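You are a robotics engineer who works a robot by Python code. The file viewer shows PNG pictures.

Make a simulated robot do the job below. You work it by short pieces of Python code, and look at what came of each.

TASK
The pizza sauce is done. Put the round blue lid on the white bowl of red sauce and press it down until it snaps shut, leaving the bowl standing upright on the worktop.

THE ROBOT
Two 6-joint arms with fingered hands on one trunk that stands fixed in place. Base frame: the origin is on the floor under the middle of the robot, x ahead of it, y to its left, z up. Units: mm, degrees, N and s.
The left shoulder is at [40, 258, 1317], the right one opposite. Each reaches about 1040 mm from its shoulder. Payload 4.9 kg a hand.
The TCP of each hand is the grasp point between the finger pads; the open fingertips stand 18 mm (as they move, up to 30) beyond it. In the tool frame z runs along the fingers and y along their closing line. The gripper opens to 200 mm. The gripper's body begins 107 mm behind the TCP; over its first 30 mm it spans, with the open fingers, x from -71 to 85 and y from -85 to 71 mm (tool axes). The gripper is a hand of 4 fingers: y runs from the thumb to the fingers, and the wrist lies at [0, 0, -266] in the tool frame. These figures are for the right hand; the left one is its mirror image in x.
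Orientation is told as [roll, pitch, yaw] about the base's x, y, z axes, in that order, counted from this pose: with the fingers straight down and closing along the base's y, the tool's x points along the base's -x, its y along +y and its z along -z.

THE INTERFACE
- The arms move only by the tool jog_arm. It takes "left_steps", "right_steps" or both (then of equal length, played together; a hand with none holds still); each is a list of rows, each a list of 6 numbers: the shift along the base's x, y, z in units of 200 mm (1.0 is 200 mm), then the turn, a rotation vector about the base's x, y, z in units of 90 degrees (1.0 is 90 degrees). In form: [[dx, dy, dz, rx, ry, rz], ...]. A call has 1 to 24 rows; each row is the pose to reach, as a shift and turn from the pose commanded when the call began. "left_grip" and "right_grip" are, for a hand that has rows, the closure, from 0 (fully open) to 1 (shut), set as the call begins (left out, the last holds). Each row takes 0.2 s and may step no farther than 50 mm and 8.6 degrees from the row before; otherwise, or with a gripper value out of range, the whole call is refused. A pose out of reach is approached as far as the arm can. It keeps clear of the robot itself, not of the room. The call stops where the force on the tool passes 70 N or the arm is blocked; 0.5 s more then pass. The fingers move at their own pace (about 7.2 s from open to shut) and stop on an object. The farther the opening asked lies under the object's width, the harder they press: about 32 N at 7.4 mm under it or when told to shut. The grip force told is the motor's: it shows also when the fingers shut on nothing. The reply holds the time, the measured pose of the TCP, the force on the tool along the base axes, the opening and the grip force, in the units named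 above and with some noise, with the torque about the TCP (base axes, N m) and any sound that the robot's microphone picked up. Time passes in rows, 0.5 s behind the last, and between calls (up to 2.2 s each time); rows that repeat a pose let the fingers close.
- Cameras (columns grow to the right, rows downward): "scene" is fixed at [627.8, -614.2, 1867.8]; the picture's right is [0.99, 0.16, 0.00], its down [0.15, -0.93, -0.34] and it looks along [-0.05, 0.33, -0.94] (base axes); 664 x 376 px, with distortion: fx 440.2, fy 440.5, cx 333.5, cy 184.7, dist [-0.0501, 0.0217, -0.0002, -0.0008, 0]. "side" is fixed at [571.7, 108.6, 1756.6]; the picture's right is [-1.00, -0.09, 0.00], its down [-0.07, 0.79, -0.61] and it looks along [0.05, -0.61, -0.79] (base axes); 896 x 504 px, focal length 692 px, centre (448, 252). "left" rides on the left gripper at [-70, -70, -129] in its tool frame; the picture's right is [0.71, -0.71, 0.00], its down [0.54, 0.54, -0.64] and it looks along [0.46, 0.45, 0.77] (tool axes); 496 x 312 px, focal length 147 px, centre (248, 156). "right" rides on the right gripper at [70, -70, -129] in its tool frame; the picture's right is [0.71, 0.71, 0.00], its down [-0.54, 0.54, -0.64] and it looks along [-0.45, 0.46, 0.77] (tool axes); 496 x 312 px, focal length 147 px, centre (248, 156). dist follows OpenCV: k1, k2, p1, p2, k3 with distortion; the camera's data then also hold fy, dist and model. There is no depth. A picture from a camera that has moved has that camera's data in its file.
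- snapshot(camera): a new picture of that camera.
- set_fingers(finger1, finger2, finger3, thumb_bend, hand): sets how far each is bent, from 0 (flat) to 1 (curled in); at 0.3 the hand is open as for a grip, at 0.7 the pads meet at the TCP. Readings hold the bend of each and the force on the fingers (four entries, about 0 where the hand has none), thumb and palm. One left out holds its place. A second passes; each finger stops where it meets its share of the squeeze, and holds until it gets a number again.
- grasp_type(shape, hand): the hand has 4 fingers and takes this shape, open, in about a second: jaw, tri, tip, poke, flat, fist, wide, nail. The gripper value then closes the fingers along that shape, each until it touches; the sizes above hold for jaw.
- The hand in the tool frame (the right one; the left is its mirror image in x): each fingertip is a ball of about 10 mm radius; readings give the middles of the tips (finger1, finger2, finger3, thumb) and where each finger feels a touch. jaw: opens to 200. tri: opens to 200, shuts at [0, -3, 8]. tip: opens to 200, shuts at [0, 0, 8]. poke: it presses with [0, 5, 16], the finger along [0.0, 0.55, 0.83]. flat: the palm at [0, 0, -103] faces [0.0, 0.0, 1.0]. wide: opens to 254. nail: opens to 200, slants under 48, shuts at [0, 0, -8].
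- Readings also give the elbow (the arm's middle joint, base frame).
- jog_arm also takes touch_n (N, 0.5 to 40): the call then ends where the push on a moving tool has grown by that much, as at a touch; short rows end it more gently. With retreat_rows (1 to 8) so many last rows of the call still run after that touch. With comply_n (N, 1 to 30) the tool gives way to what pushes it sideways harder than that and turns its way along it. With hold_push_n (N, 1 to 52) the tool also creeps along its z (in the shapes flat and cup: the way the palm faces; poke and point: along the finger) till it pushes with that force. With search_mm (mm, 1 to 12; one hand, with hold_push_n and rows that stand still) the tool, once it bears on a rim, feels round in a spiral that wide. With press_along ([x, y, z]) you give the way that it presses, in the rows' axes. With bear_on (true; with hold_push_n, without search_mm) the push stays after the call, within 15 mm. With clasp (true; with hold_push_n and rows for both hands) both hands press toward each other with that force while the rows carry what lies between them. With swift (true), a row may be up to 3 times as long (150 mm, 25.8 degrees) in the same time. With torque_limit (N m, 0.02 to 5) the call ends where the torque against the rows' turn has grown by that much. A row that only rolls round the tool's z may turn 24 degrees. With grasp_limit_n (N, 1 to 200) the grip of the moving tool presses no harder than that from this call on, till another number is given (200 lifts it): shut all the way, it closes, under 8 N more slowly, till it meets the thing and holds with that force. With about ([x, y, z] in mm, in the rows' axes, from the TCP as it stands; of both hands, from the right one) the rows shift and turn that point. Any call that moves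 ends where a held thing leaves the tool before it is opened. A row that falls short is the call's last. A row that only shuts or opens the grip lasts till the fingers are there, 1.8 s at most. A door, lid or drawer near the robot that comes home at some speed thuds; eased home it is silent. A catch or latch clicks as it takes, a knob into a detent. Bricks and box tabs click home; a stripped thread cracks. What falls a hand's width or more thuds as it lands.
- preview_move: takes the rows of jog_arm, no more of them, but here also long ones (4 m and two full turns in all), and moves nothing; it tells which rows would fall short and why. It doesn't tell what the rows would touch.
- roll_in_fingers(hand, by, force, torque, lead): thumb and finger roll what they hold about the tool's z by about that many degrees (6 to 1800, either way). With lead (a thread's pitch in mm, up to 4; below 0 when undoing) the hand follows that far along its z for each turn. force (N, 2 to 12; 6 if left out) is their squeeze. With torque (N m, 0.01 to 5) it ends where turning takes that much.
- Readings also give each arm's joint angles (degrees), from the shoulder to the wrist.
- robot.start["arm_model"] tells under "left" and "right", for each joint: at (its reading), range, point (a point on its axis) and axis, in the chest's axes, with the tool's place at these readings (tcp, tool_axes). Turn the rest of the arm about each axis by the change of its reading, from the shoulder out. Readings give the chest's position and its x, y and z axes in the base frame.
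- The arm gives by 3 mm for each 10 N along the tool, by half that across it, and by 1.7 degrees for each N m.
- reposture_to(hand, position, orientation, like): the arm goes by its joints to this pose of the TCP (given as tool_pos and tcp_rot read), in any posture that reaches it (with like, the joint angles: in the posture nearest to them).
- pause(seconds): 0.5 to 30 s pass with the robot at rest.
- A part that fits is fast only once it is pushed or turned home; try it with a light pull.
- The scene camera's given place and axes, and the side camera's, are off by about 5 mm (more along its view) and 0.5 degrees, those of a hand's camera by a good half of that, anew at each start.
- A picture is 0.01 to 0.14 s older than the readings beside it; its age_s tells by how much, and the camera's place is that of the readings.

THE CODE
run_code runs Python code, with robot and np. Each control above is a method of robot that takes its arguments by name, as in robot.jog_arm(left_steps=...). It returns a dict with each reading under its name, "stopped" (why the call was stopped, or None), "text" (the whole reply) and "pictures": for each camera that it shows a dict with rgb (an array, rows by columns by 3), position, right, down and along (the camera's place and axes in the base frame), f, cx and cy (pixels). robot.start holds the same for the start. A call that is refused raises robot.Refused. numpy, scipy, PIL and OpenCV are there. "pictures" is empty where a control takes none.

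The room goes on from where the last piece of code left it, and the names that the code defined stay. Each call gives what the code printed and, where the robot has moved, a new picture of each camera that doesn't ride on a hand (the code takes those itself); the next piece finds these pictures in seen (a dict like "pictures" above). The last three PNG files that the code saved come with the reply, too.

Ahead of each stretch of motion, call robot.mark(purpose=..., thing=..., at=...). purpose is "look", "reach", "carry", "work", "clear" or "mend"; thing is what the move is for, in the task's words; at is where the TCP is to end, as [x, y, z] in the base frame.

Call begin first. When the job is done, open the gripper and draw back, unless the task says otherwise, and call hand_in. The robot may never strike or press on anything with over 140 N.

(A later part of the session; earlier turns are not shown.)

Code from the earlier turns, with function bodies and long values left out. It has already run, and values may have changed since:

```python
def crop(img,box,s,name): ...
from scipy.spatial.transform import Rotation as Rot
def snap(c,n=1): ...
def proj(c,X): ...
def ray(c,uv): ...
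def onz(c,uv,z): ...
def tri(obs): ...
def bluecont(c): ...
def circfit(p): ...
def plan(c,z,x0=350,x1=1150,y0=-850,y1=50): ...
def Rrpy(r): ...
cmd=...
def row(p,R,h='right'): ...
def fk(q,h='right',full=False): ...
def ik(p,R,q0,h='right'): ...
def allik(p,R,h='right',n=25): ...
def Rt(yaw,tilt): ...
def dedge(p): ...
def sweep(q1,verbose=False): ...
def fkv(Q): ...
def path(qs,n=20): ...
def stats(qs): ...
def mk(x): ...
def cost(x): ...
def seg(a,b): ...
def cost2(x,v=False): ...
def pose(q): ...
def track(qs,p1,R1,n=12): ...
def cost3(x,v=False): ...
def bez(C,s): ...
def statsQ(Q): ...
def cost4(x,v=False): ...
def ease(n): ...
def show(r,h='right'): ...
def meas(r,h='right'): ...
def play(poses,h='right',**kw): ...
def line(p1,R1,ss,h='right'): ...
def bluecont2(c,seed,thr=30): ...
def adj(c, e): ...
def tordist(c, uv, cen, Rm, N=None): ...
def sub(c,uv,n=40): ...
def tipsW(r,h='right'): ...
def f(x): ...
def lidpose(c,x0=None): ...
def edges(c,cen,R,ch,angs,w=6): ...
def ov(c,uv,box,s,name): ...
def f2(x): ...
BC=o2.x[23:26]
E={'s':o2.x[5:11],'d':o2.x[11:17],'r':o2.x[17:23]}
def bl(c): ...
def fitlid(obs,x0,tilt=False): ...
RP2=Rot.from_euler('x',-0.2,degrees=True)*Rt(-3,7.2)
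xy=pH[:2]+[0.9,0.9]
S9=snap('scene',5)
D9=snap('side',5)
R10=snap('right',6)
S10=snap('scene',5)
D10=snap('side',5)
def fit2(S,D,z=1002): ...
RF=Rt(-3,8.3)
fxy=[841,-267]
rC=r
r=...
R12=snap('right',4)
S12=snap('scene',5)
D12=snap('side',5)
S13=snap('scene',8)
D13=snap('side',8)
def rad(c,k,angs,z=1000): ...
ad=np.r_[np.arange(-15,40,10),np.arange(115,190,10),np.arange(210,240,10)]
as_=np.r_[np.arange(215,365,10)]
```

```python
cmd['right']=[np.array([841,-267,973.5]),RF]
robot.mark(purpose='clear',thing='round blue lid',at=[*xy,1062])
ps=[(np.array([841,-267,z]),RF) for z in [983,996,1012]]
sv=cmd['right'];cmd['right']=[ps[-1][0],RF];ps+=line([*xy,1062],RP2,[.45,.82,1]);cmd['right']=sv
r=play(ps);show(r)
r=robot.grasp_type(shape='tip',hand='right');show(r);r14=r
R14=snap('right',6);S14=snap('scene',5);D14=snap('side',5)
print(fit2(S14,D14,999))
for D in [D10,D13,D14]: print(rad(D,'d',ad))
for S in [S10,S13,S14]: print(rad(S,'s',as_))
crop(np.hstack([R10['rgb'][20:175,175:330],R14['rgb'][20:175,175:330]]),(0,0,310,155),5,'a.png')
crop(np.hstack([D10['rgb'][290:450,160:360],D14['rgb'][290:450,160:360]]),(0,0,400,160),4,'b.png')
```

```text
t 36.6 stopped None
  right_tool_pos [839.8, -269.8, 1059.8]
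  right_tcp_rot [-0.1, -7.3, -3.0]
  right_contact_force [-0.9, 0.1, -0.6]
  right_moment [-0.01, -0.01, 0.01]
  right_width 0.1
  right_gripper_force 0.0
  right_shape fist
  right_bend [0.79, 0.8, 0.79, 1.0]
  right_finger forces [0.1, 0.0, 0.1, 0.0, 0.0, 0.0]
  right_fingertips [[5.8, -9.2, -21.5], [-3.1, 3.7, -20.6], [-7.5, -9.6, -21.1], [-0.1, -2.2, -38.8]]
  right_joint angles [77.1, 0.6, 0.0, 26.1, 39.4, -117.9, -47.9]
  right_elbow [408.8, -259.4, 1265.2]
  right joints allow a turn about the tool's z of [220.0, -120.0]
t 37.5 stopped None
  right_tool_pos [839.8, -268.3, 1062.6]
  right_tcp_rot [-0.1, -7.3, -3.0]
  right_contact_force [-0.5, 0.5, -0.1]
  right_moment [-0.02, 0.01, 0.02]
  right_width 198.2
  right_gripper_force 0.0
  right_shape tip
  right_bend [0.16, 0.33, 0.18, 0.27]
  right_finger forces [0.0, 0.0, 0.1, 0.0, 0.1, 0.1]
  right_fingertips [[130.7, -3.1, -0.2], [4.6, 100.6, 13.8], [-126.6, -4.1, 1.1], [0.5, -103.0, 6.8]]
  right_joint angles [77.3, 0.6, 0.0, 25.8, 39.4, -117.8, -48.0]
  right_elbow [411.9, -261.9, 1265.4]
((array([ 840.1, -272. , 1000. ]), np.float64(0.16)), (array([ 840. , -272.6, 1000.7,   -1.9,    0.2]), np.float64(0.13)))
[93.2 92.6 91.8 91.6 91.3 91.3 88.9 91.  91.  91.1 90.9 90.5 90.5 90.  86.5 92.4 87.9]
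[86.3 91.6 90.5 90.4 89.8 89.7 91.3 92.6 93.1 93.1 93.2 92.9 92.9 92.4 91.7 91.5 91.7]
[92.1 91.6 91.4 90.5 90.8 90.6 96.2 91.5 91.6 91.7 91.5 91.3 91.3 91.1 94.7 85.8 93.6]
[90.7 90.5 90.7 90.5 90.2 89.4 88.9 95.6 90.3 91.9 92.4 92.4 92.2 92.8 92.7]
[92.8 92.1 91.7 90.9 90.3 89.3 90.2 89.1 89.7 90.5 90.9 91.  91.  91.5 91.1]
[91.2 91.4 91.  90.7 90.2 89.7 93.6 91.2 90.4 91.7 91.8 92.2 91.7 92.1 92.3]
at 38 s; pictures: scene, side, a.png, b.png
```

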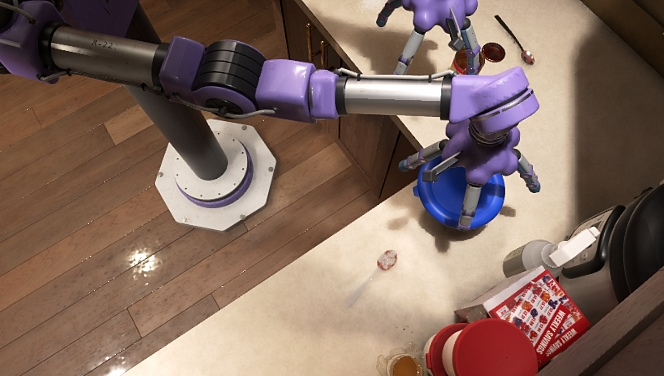

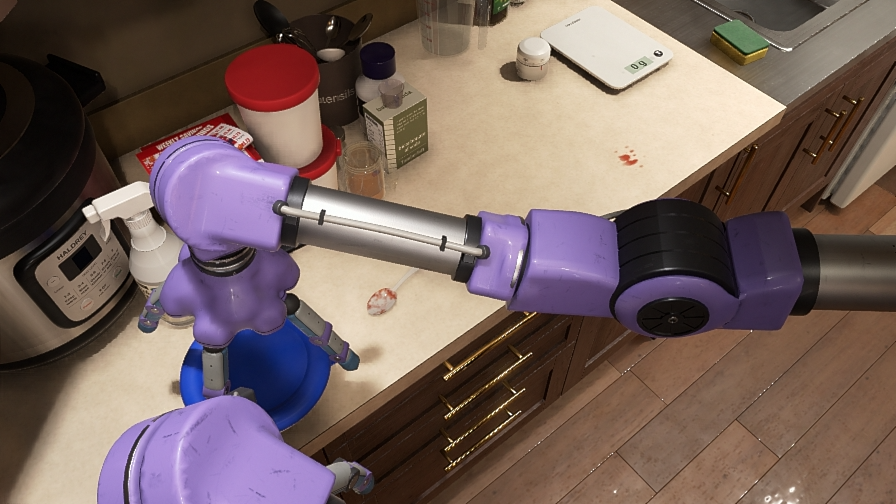

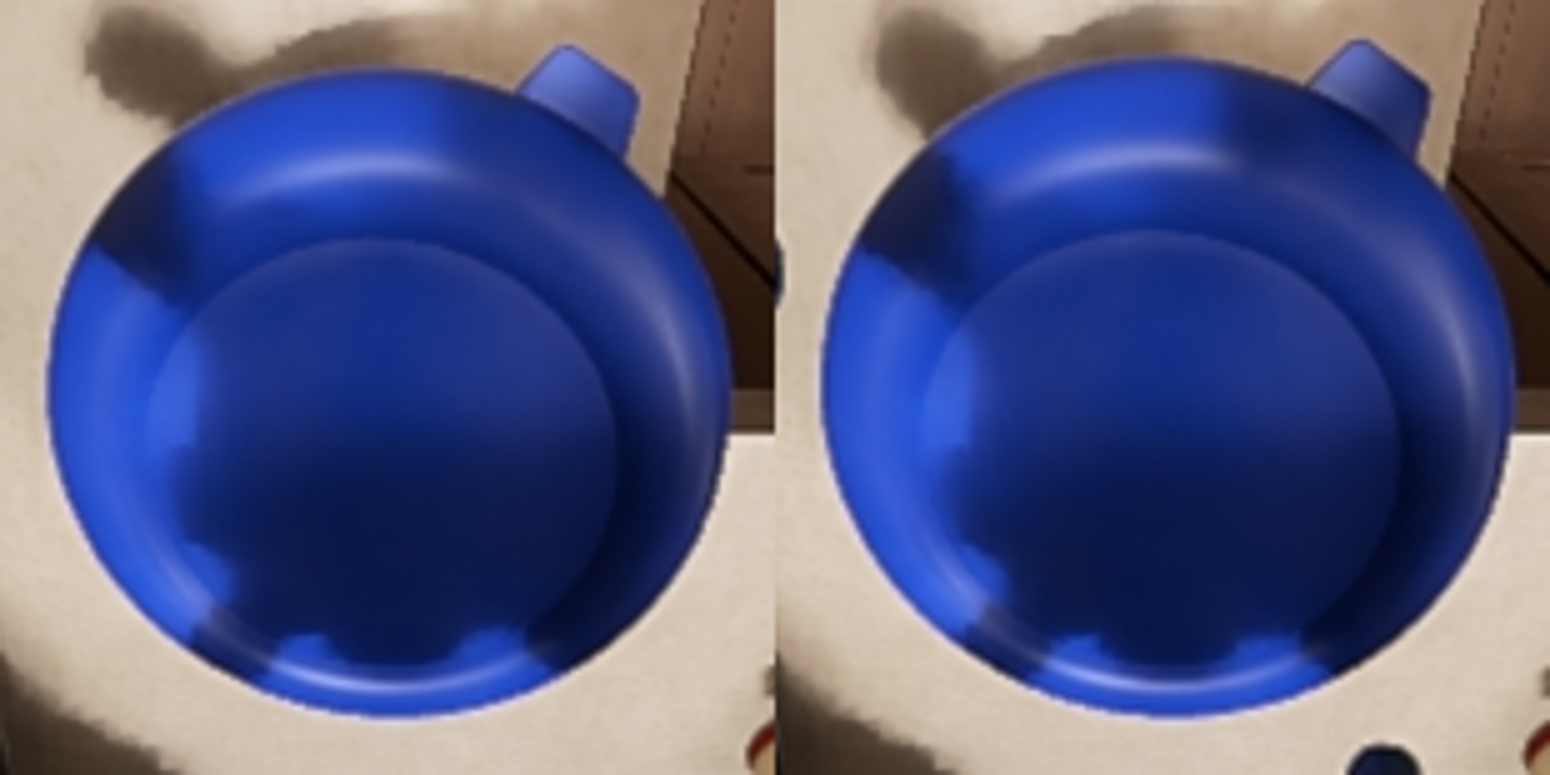

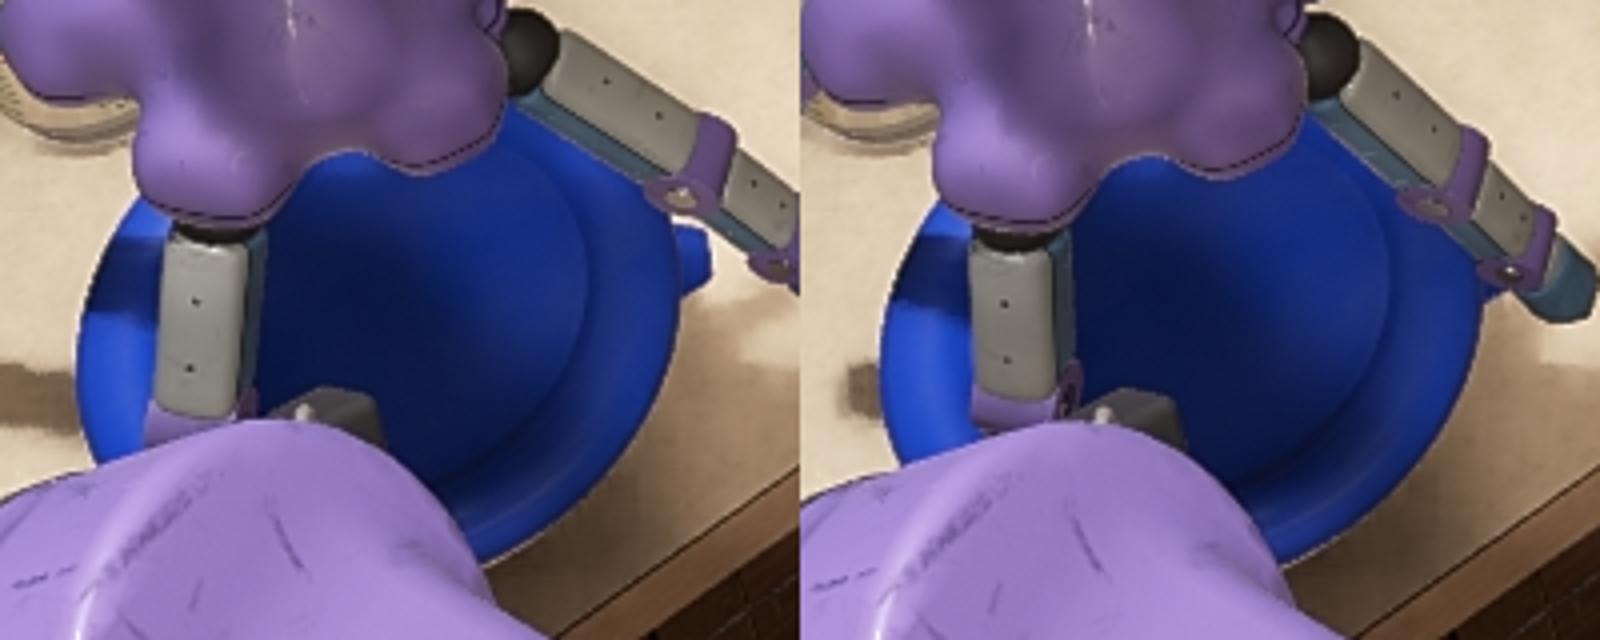

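```python
g=np.array([838.4,-271.0,1012])
robot.mark(purpose='work',thing='round blue lid',at=list(g))
r=play(line(g,RP2,ease(5)));print(r['right_fingertips'],r['right_contact_force'],r['stopped'])
r=play(line(g,RP2,[1,1]),right_grip=1.0,grasp_limit_n=10);show(r)
D15=snap('side',4);S15=snap('scene',4)
r=play(line(g+[0,0,3.0],RP2,[.25,.5,.75,1,1,1,1]));show(r)
D16=snap('side',4);S16=snap('scene',4)
print(fit2(S15,D15,1000),fit2(S16,D16,1001))
```

```text
[[143.7, 0.0, -11.9], [0.2, 109.7, 9.4], [-146.0, -0.7, -12.7], [-0.4, -110.7, 7.4]] [0.5, 0.2, 0.4] None
t 41.1 stopped None
  right_tool_pos [840.5, -270.7, 1013.5]
  right_tcp_rot [-0.1, -7.3, -3.0]
  right_contact_force [0.2, 1.5, 0.7]
  right_mean force [0.09, 0.55, 0.04]
  right_moment [-0.01, 0.04, -0.02]
  right_width 175.2
  right_gripper_force 10.0
  right_shape tip
  right_bend [0.18, 0.35, 0.18, 0.35]
  right_finger forces [0.1, 9.5, 0.0, 0.1, 8.6, 0.0]
  right_fingertips [[128.6, 0.7, 0.5], [-0.4, 96.5, 8.2], [-126.4, -0.1, 0.2], [-0.7, -98.4, 8.6]]
  right_touch [None, [0.3, 88.6, 10.7], None, [-0.1, -90.4, 10.5]]
  right_joint angles [74.2, 0.8, 0.0, 24.7, 36.3, -111.7, -51.3]
  right_elbow [408.5, -264.2, 1246.2]
  right joints allow a turn about the tool's z of [220.0, -120.0]
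t 42.7 stopped None
  right_tool_pos [837.5, -271.1, 1013.0]
  right_tcp_rot [0.0, -7.3, -3.0]
  right_contact_force [-0.7, -0.1, -3.3]
  right_mean force [0.46, 0.13, -3.83]
  right_moment [0.01, -0.01, -0.03]
  right_width 180.3
  right_gripper_force 9.2
  right_shape tip
  right_bend [0.25, 0.35, 0.26, 0.33]
  right_finger forces [0.1, 8.4, 0.1, 0.0, 8.2, 0.1]
  right_fingertips [[117.9, 0.2, 6.1], [-0.2, 96.2, 9.3], [-116.0, -0.6, 5.9], [-0.7, -98.4, 8.6]]
  right_touch [None, [1.7, 88.8, 10.9], None, [0.0, -91.1, 8.0]]
  right_joint angles [73.4, 0.8, 0.0, 26.3, 37.0, -112.9, -50.7]
  right_elbow [405.8, -267.8, 1243.5]
  right joints allow a turn about the tool's z of [220.0, -120.0]
((array([ 840. , -272. , 1000.1]), np.float64(0.24)), (array([ 839.9, -272.6, 1000.8,   -2.1,    0.3]), np.float64(0.17))) ((array([ 838.4, -272.6, 1000.4]), np.float64(0.24)), (array([ 838.4, -273.1, 1000.9,   -2.1,    0.4]), np.float64(0.16)))
at 43 s; pictures: scene, side
```

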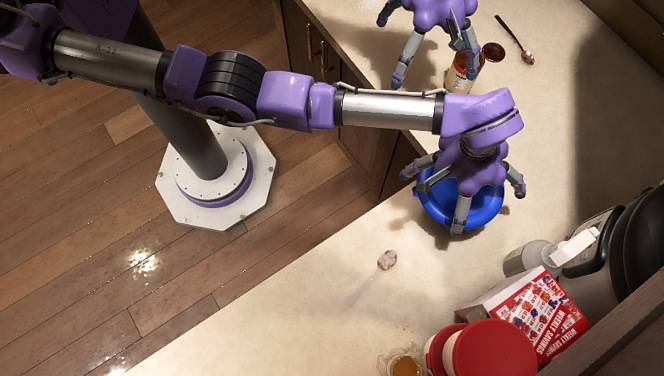

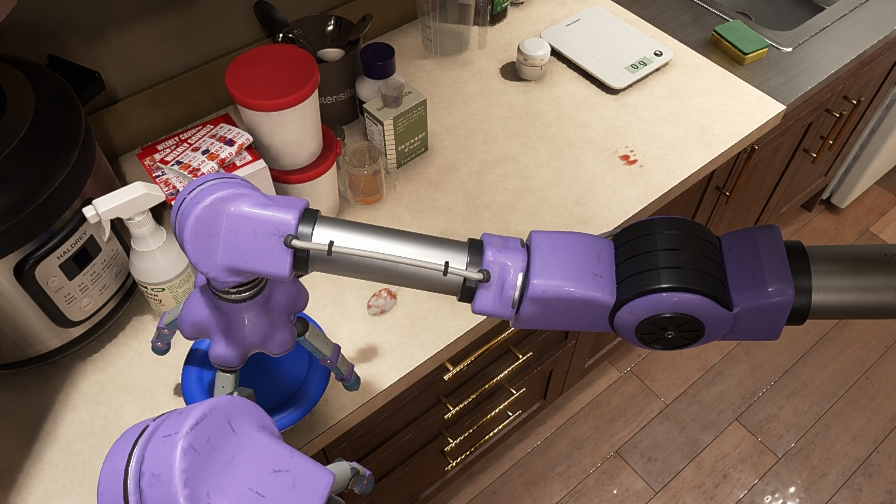

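```python
end=np.array([690,-370,1110.]);Rend=Rt(-3,22)
robot.mark(purpose='clear',thing='round blue lid',at=list(end))
r=play(line(g+[1,0,0],RP2,[.5,1]));print(r['right_contact_force'])
p0=cmd['right'][0];ss=ease(10)
P=bez([p0,p0+[0,0,80],[810,-290,1110],end],ss);rv=(Rend*RP2.inv()).as_rotvec()
ps=[(p0,RP2)]*2+[(p,Rot.from_rotvec(rv*s**2)*RP2) for p,s in zip(P,ss)]
t=robot.preview_move(right_steps=[row(*a) for a in ps])['text'];print(t)
if t.startswith('every row'):
    r=play(ps,right_grip=0.0,grasp_limit_n=200);show(r)
    S17=snap('scene',5);D17=snap('side',5);R17=snap('right',4);print(fit2(S17,D17,1000))
    crop(S17['rgb'],(395,115,540,250),6,'a.png');crop(D17['rgb'],(140,260,380,460),4,'b.png');crop(R17['rgb'],(150,60,350,220),6,'c.png')
```

```text
[-1.1, 0.3, -1.1]
every row is in reach
right fingertips at the last pose, as now bent (base frame): [[584.0, -365.0, 1060.0], [697.0, -274.0, 1102.0], [800.0, -376.0, 1147.0], [688.0, -468.0, 1102.0]]
t 46.9 stopped None
  right_tool_pos [690.6, -370.4, 1109.7]
  right_tcp_rot [0.0, -22.1, -2.9]
  right_contact_force [0.6, -0.6, -0.1]
  right_moment [-0.02, 0.04, -0.01]
  right_width 199.9
  right_gripper_force 0.1
  right_shape tip
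  right_bend [0.0, 0.3, 0.0, 0.3]
  right_finger forces [0.0, 0.0, 0.1, 0.1, 0.1, 0.0]
  right_fingertips [[145.9, 0.2, -13.4], [-0.1, 109.8, 8.7], [-142.9, -0.1, -9.9], [0.0, -110.0, 8.2]]
  right_joint angles [42.7, 17.4, 0.0, 96.5, 87.1, -159.5, -15.6]
  right_elbow [306.1, -369.6, 1079.8]
  right joints allow a turn about the tool's z of [180.0, -150.0]
((array([ 838.9, -272.9,  999.8]), np.float64(0.23)), (array([ 838.8, -273.4, 1000.4,   -1.8,    0.2]), np.float64(0.11)))
at 47 s; pictures: scene, side, a.png, b.png, c.png
```

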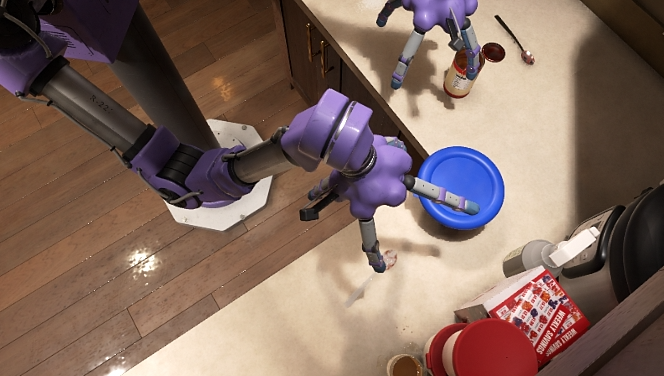

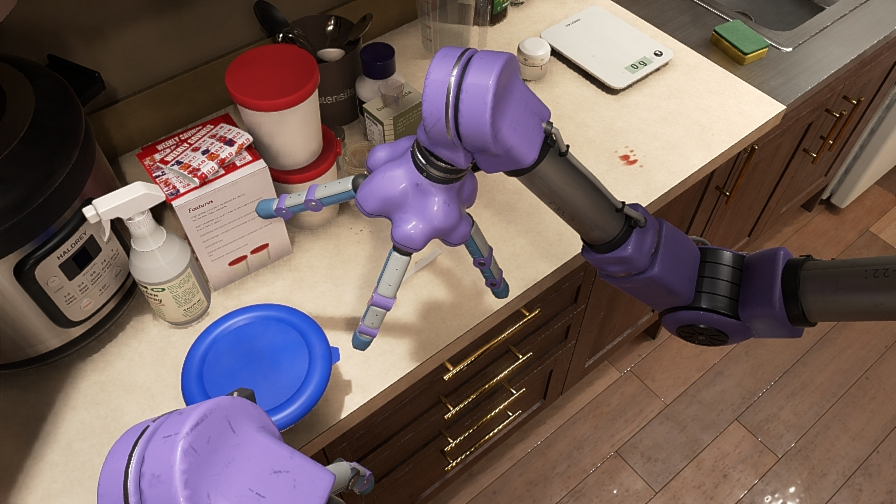

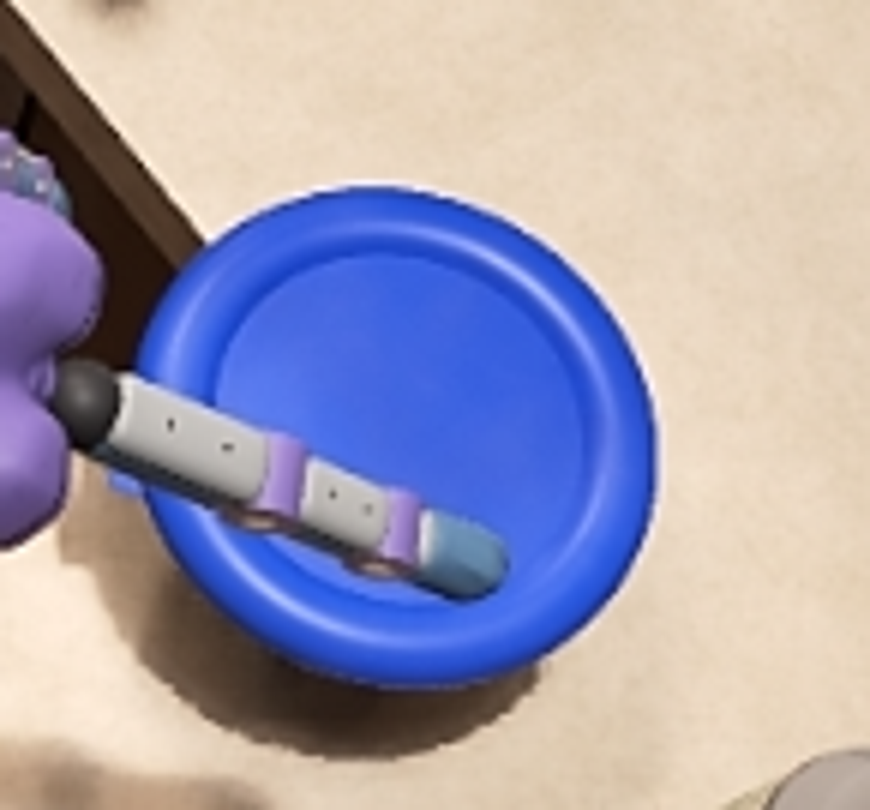

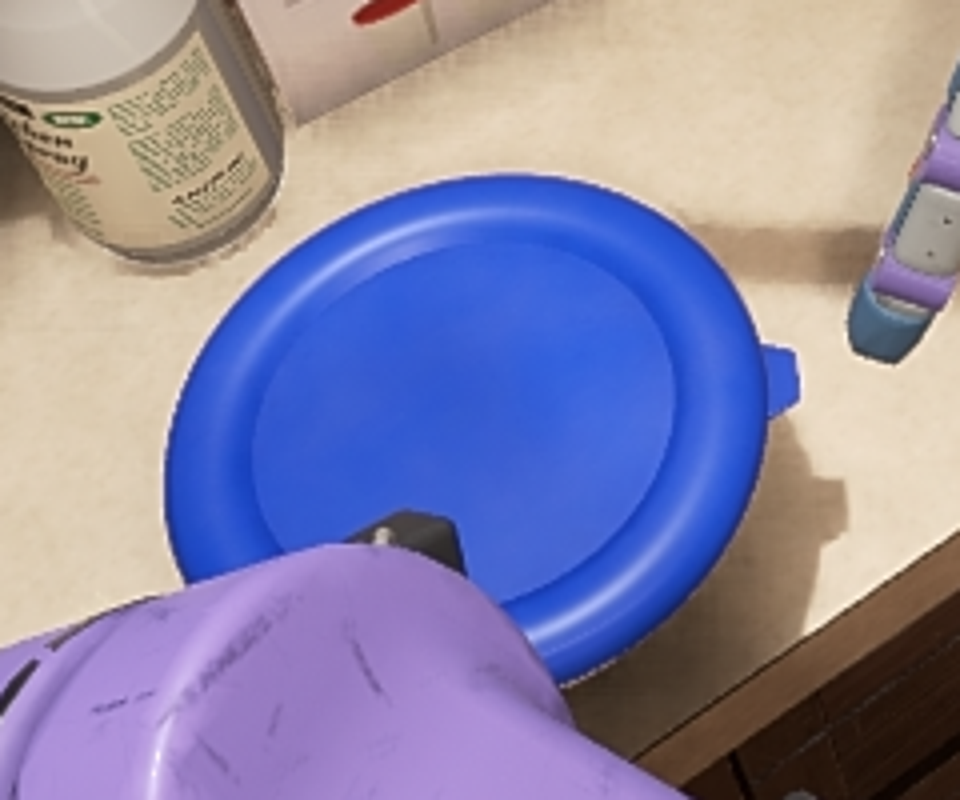

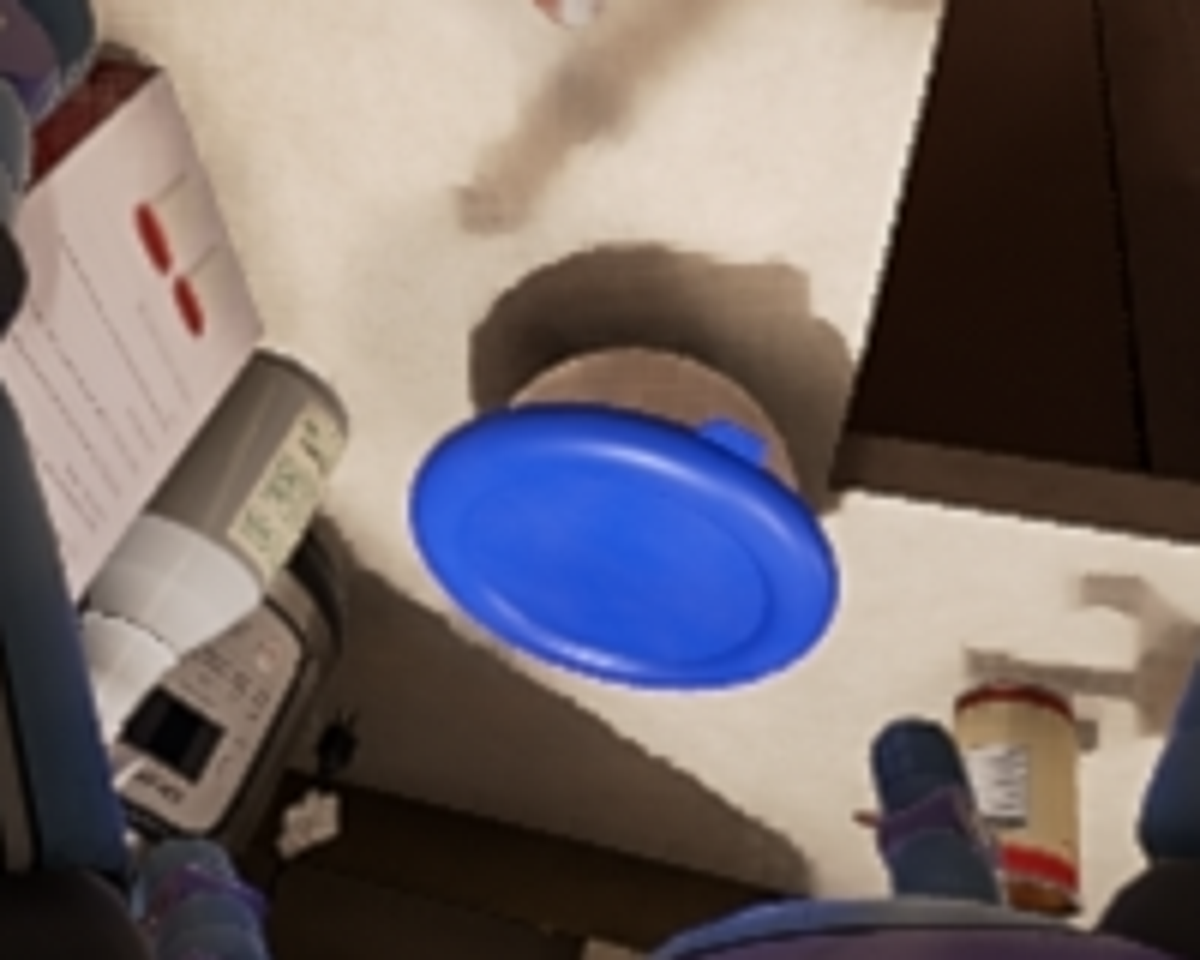

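```python
ls=edges(S17,(840,-273,1003),92,bl(S17),np.r_[np.arange(215,480,6)],5)
ld=edges(D17,(838,-273,1000),91.5,bl(D17),np.r_[np.arange(210,395,6),np.arange(120,180,6)],5)
uv=bluecont2(R17,(252,152),15)[::20];uv=uv[~((uv[:,0]>264)&(uv[:,1]<140))]
print(fitlid([('s',S17,ls),('d',D17,ld),('r',R17,uv)],[839,-273,1000.],True),BC)
```

```text
(array([ 838.7, -273. , 1000.1,   -0.1,   -0.4]), np.float64(0.14)) [ 840.14469491 -272.63285238  996.03681825]
at 47 s; pictures: none, as the robot has not moved
```

Request:
hand_in()

```text
Handed in.
```

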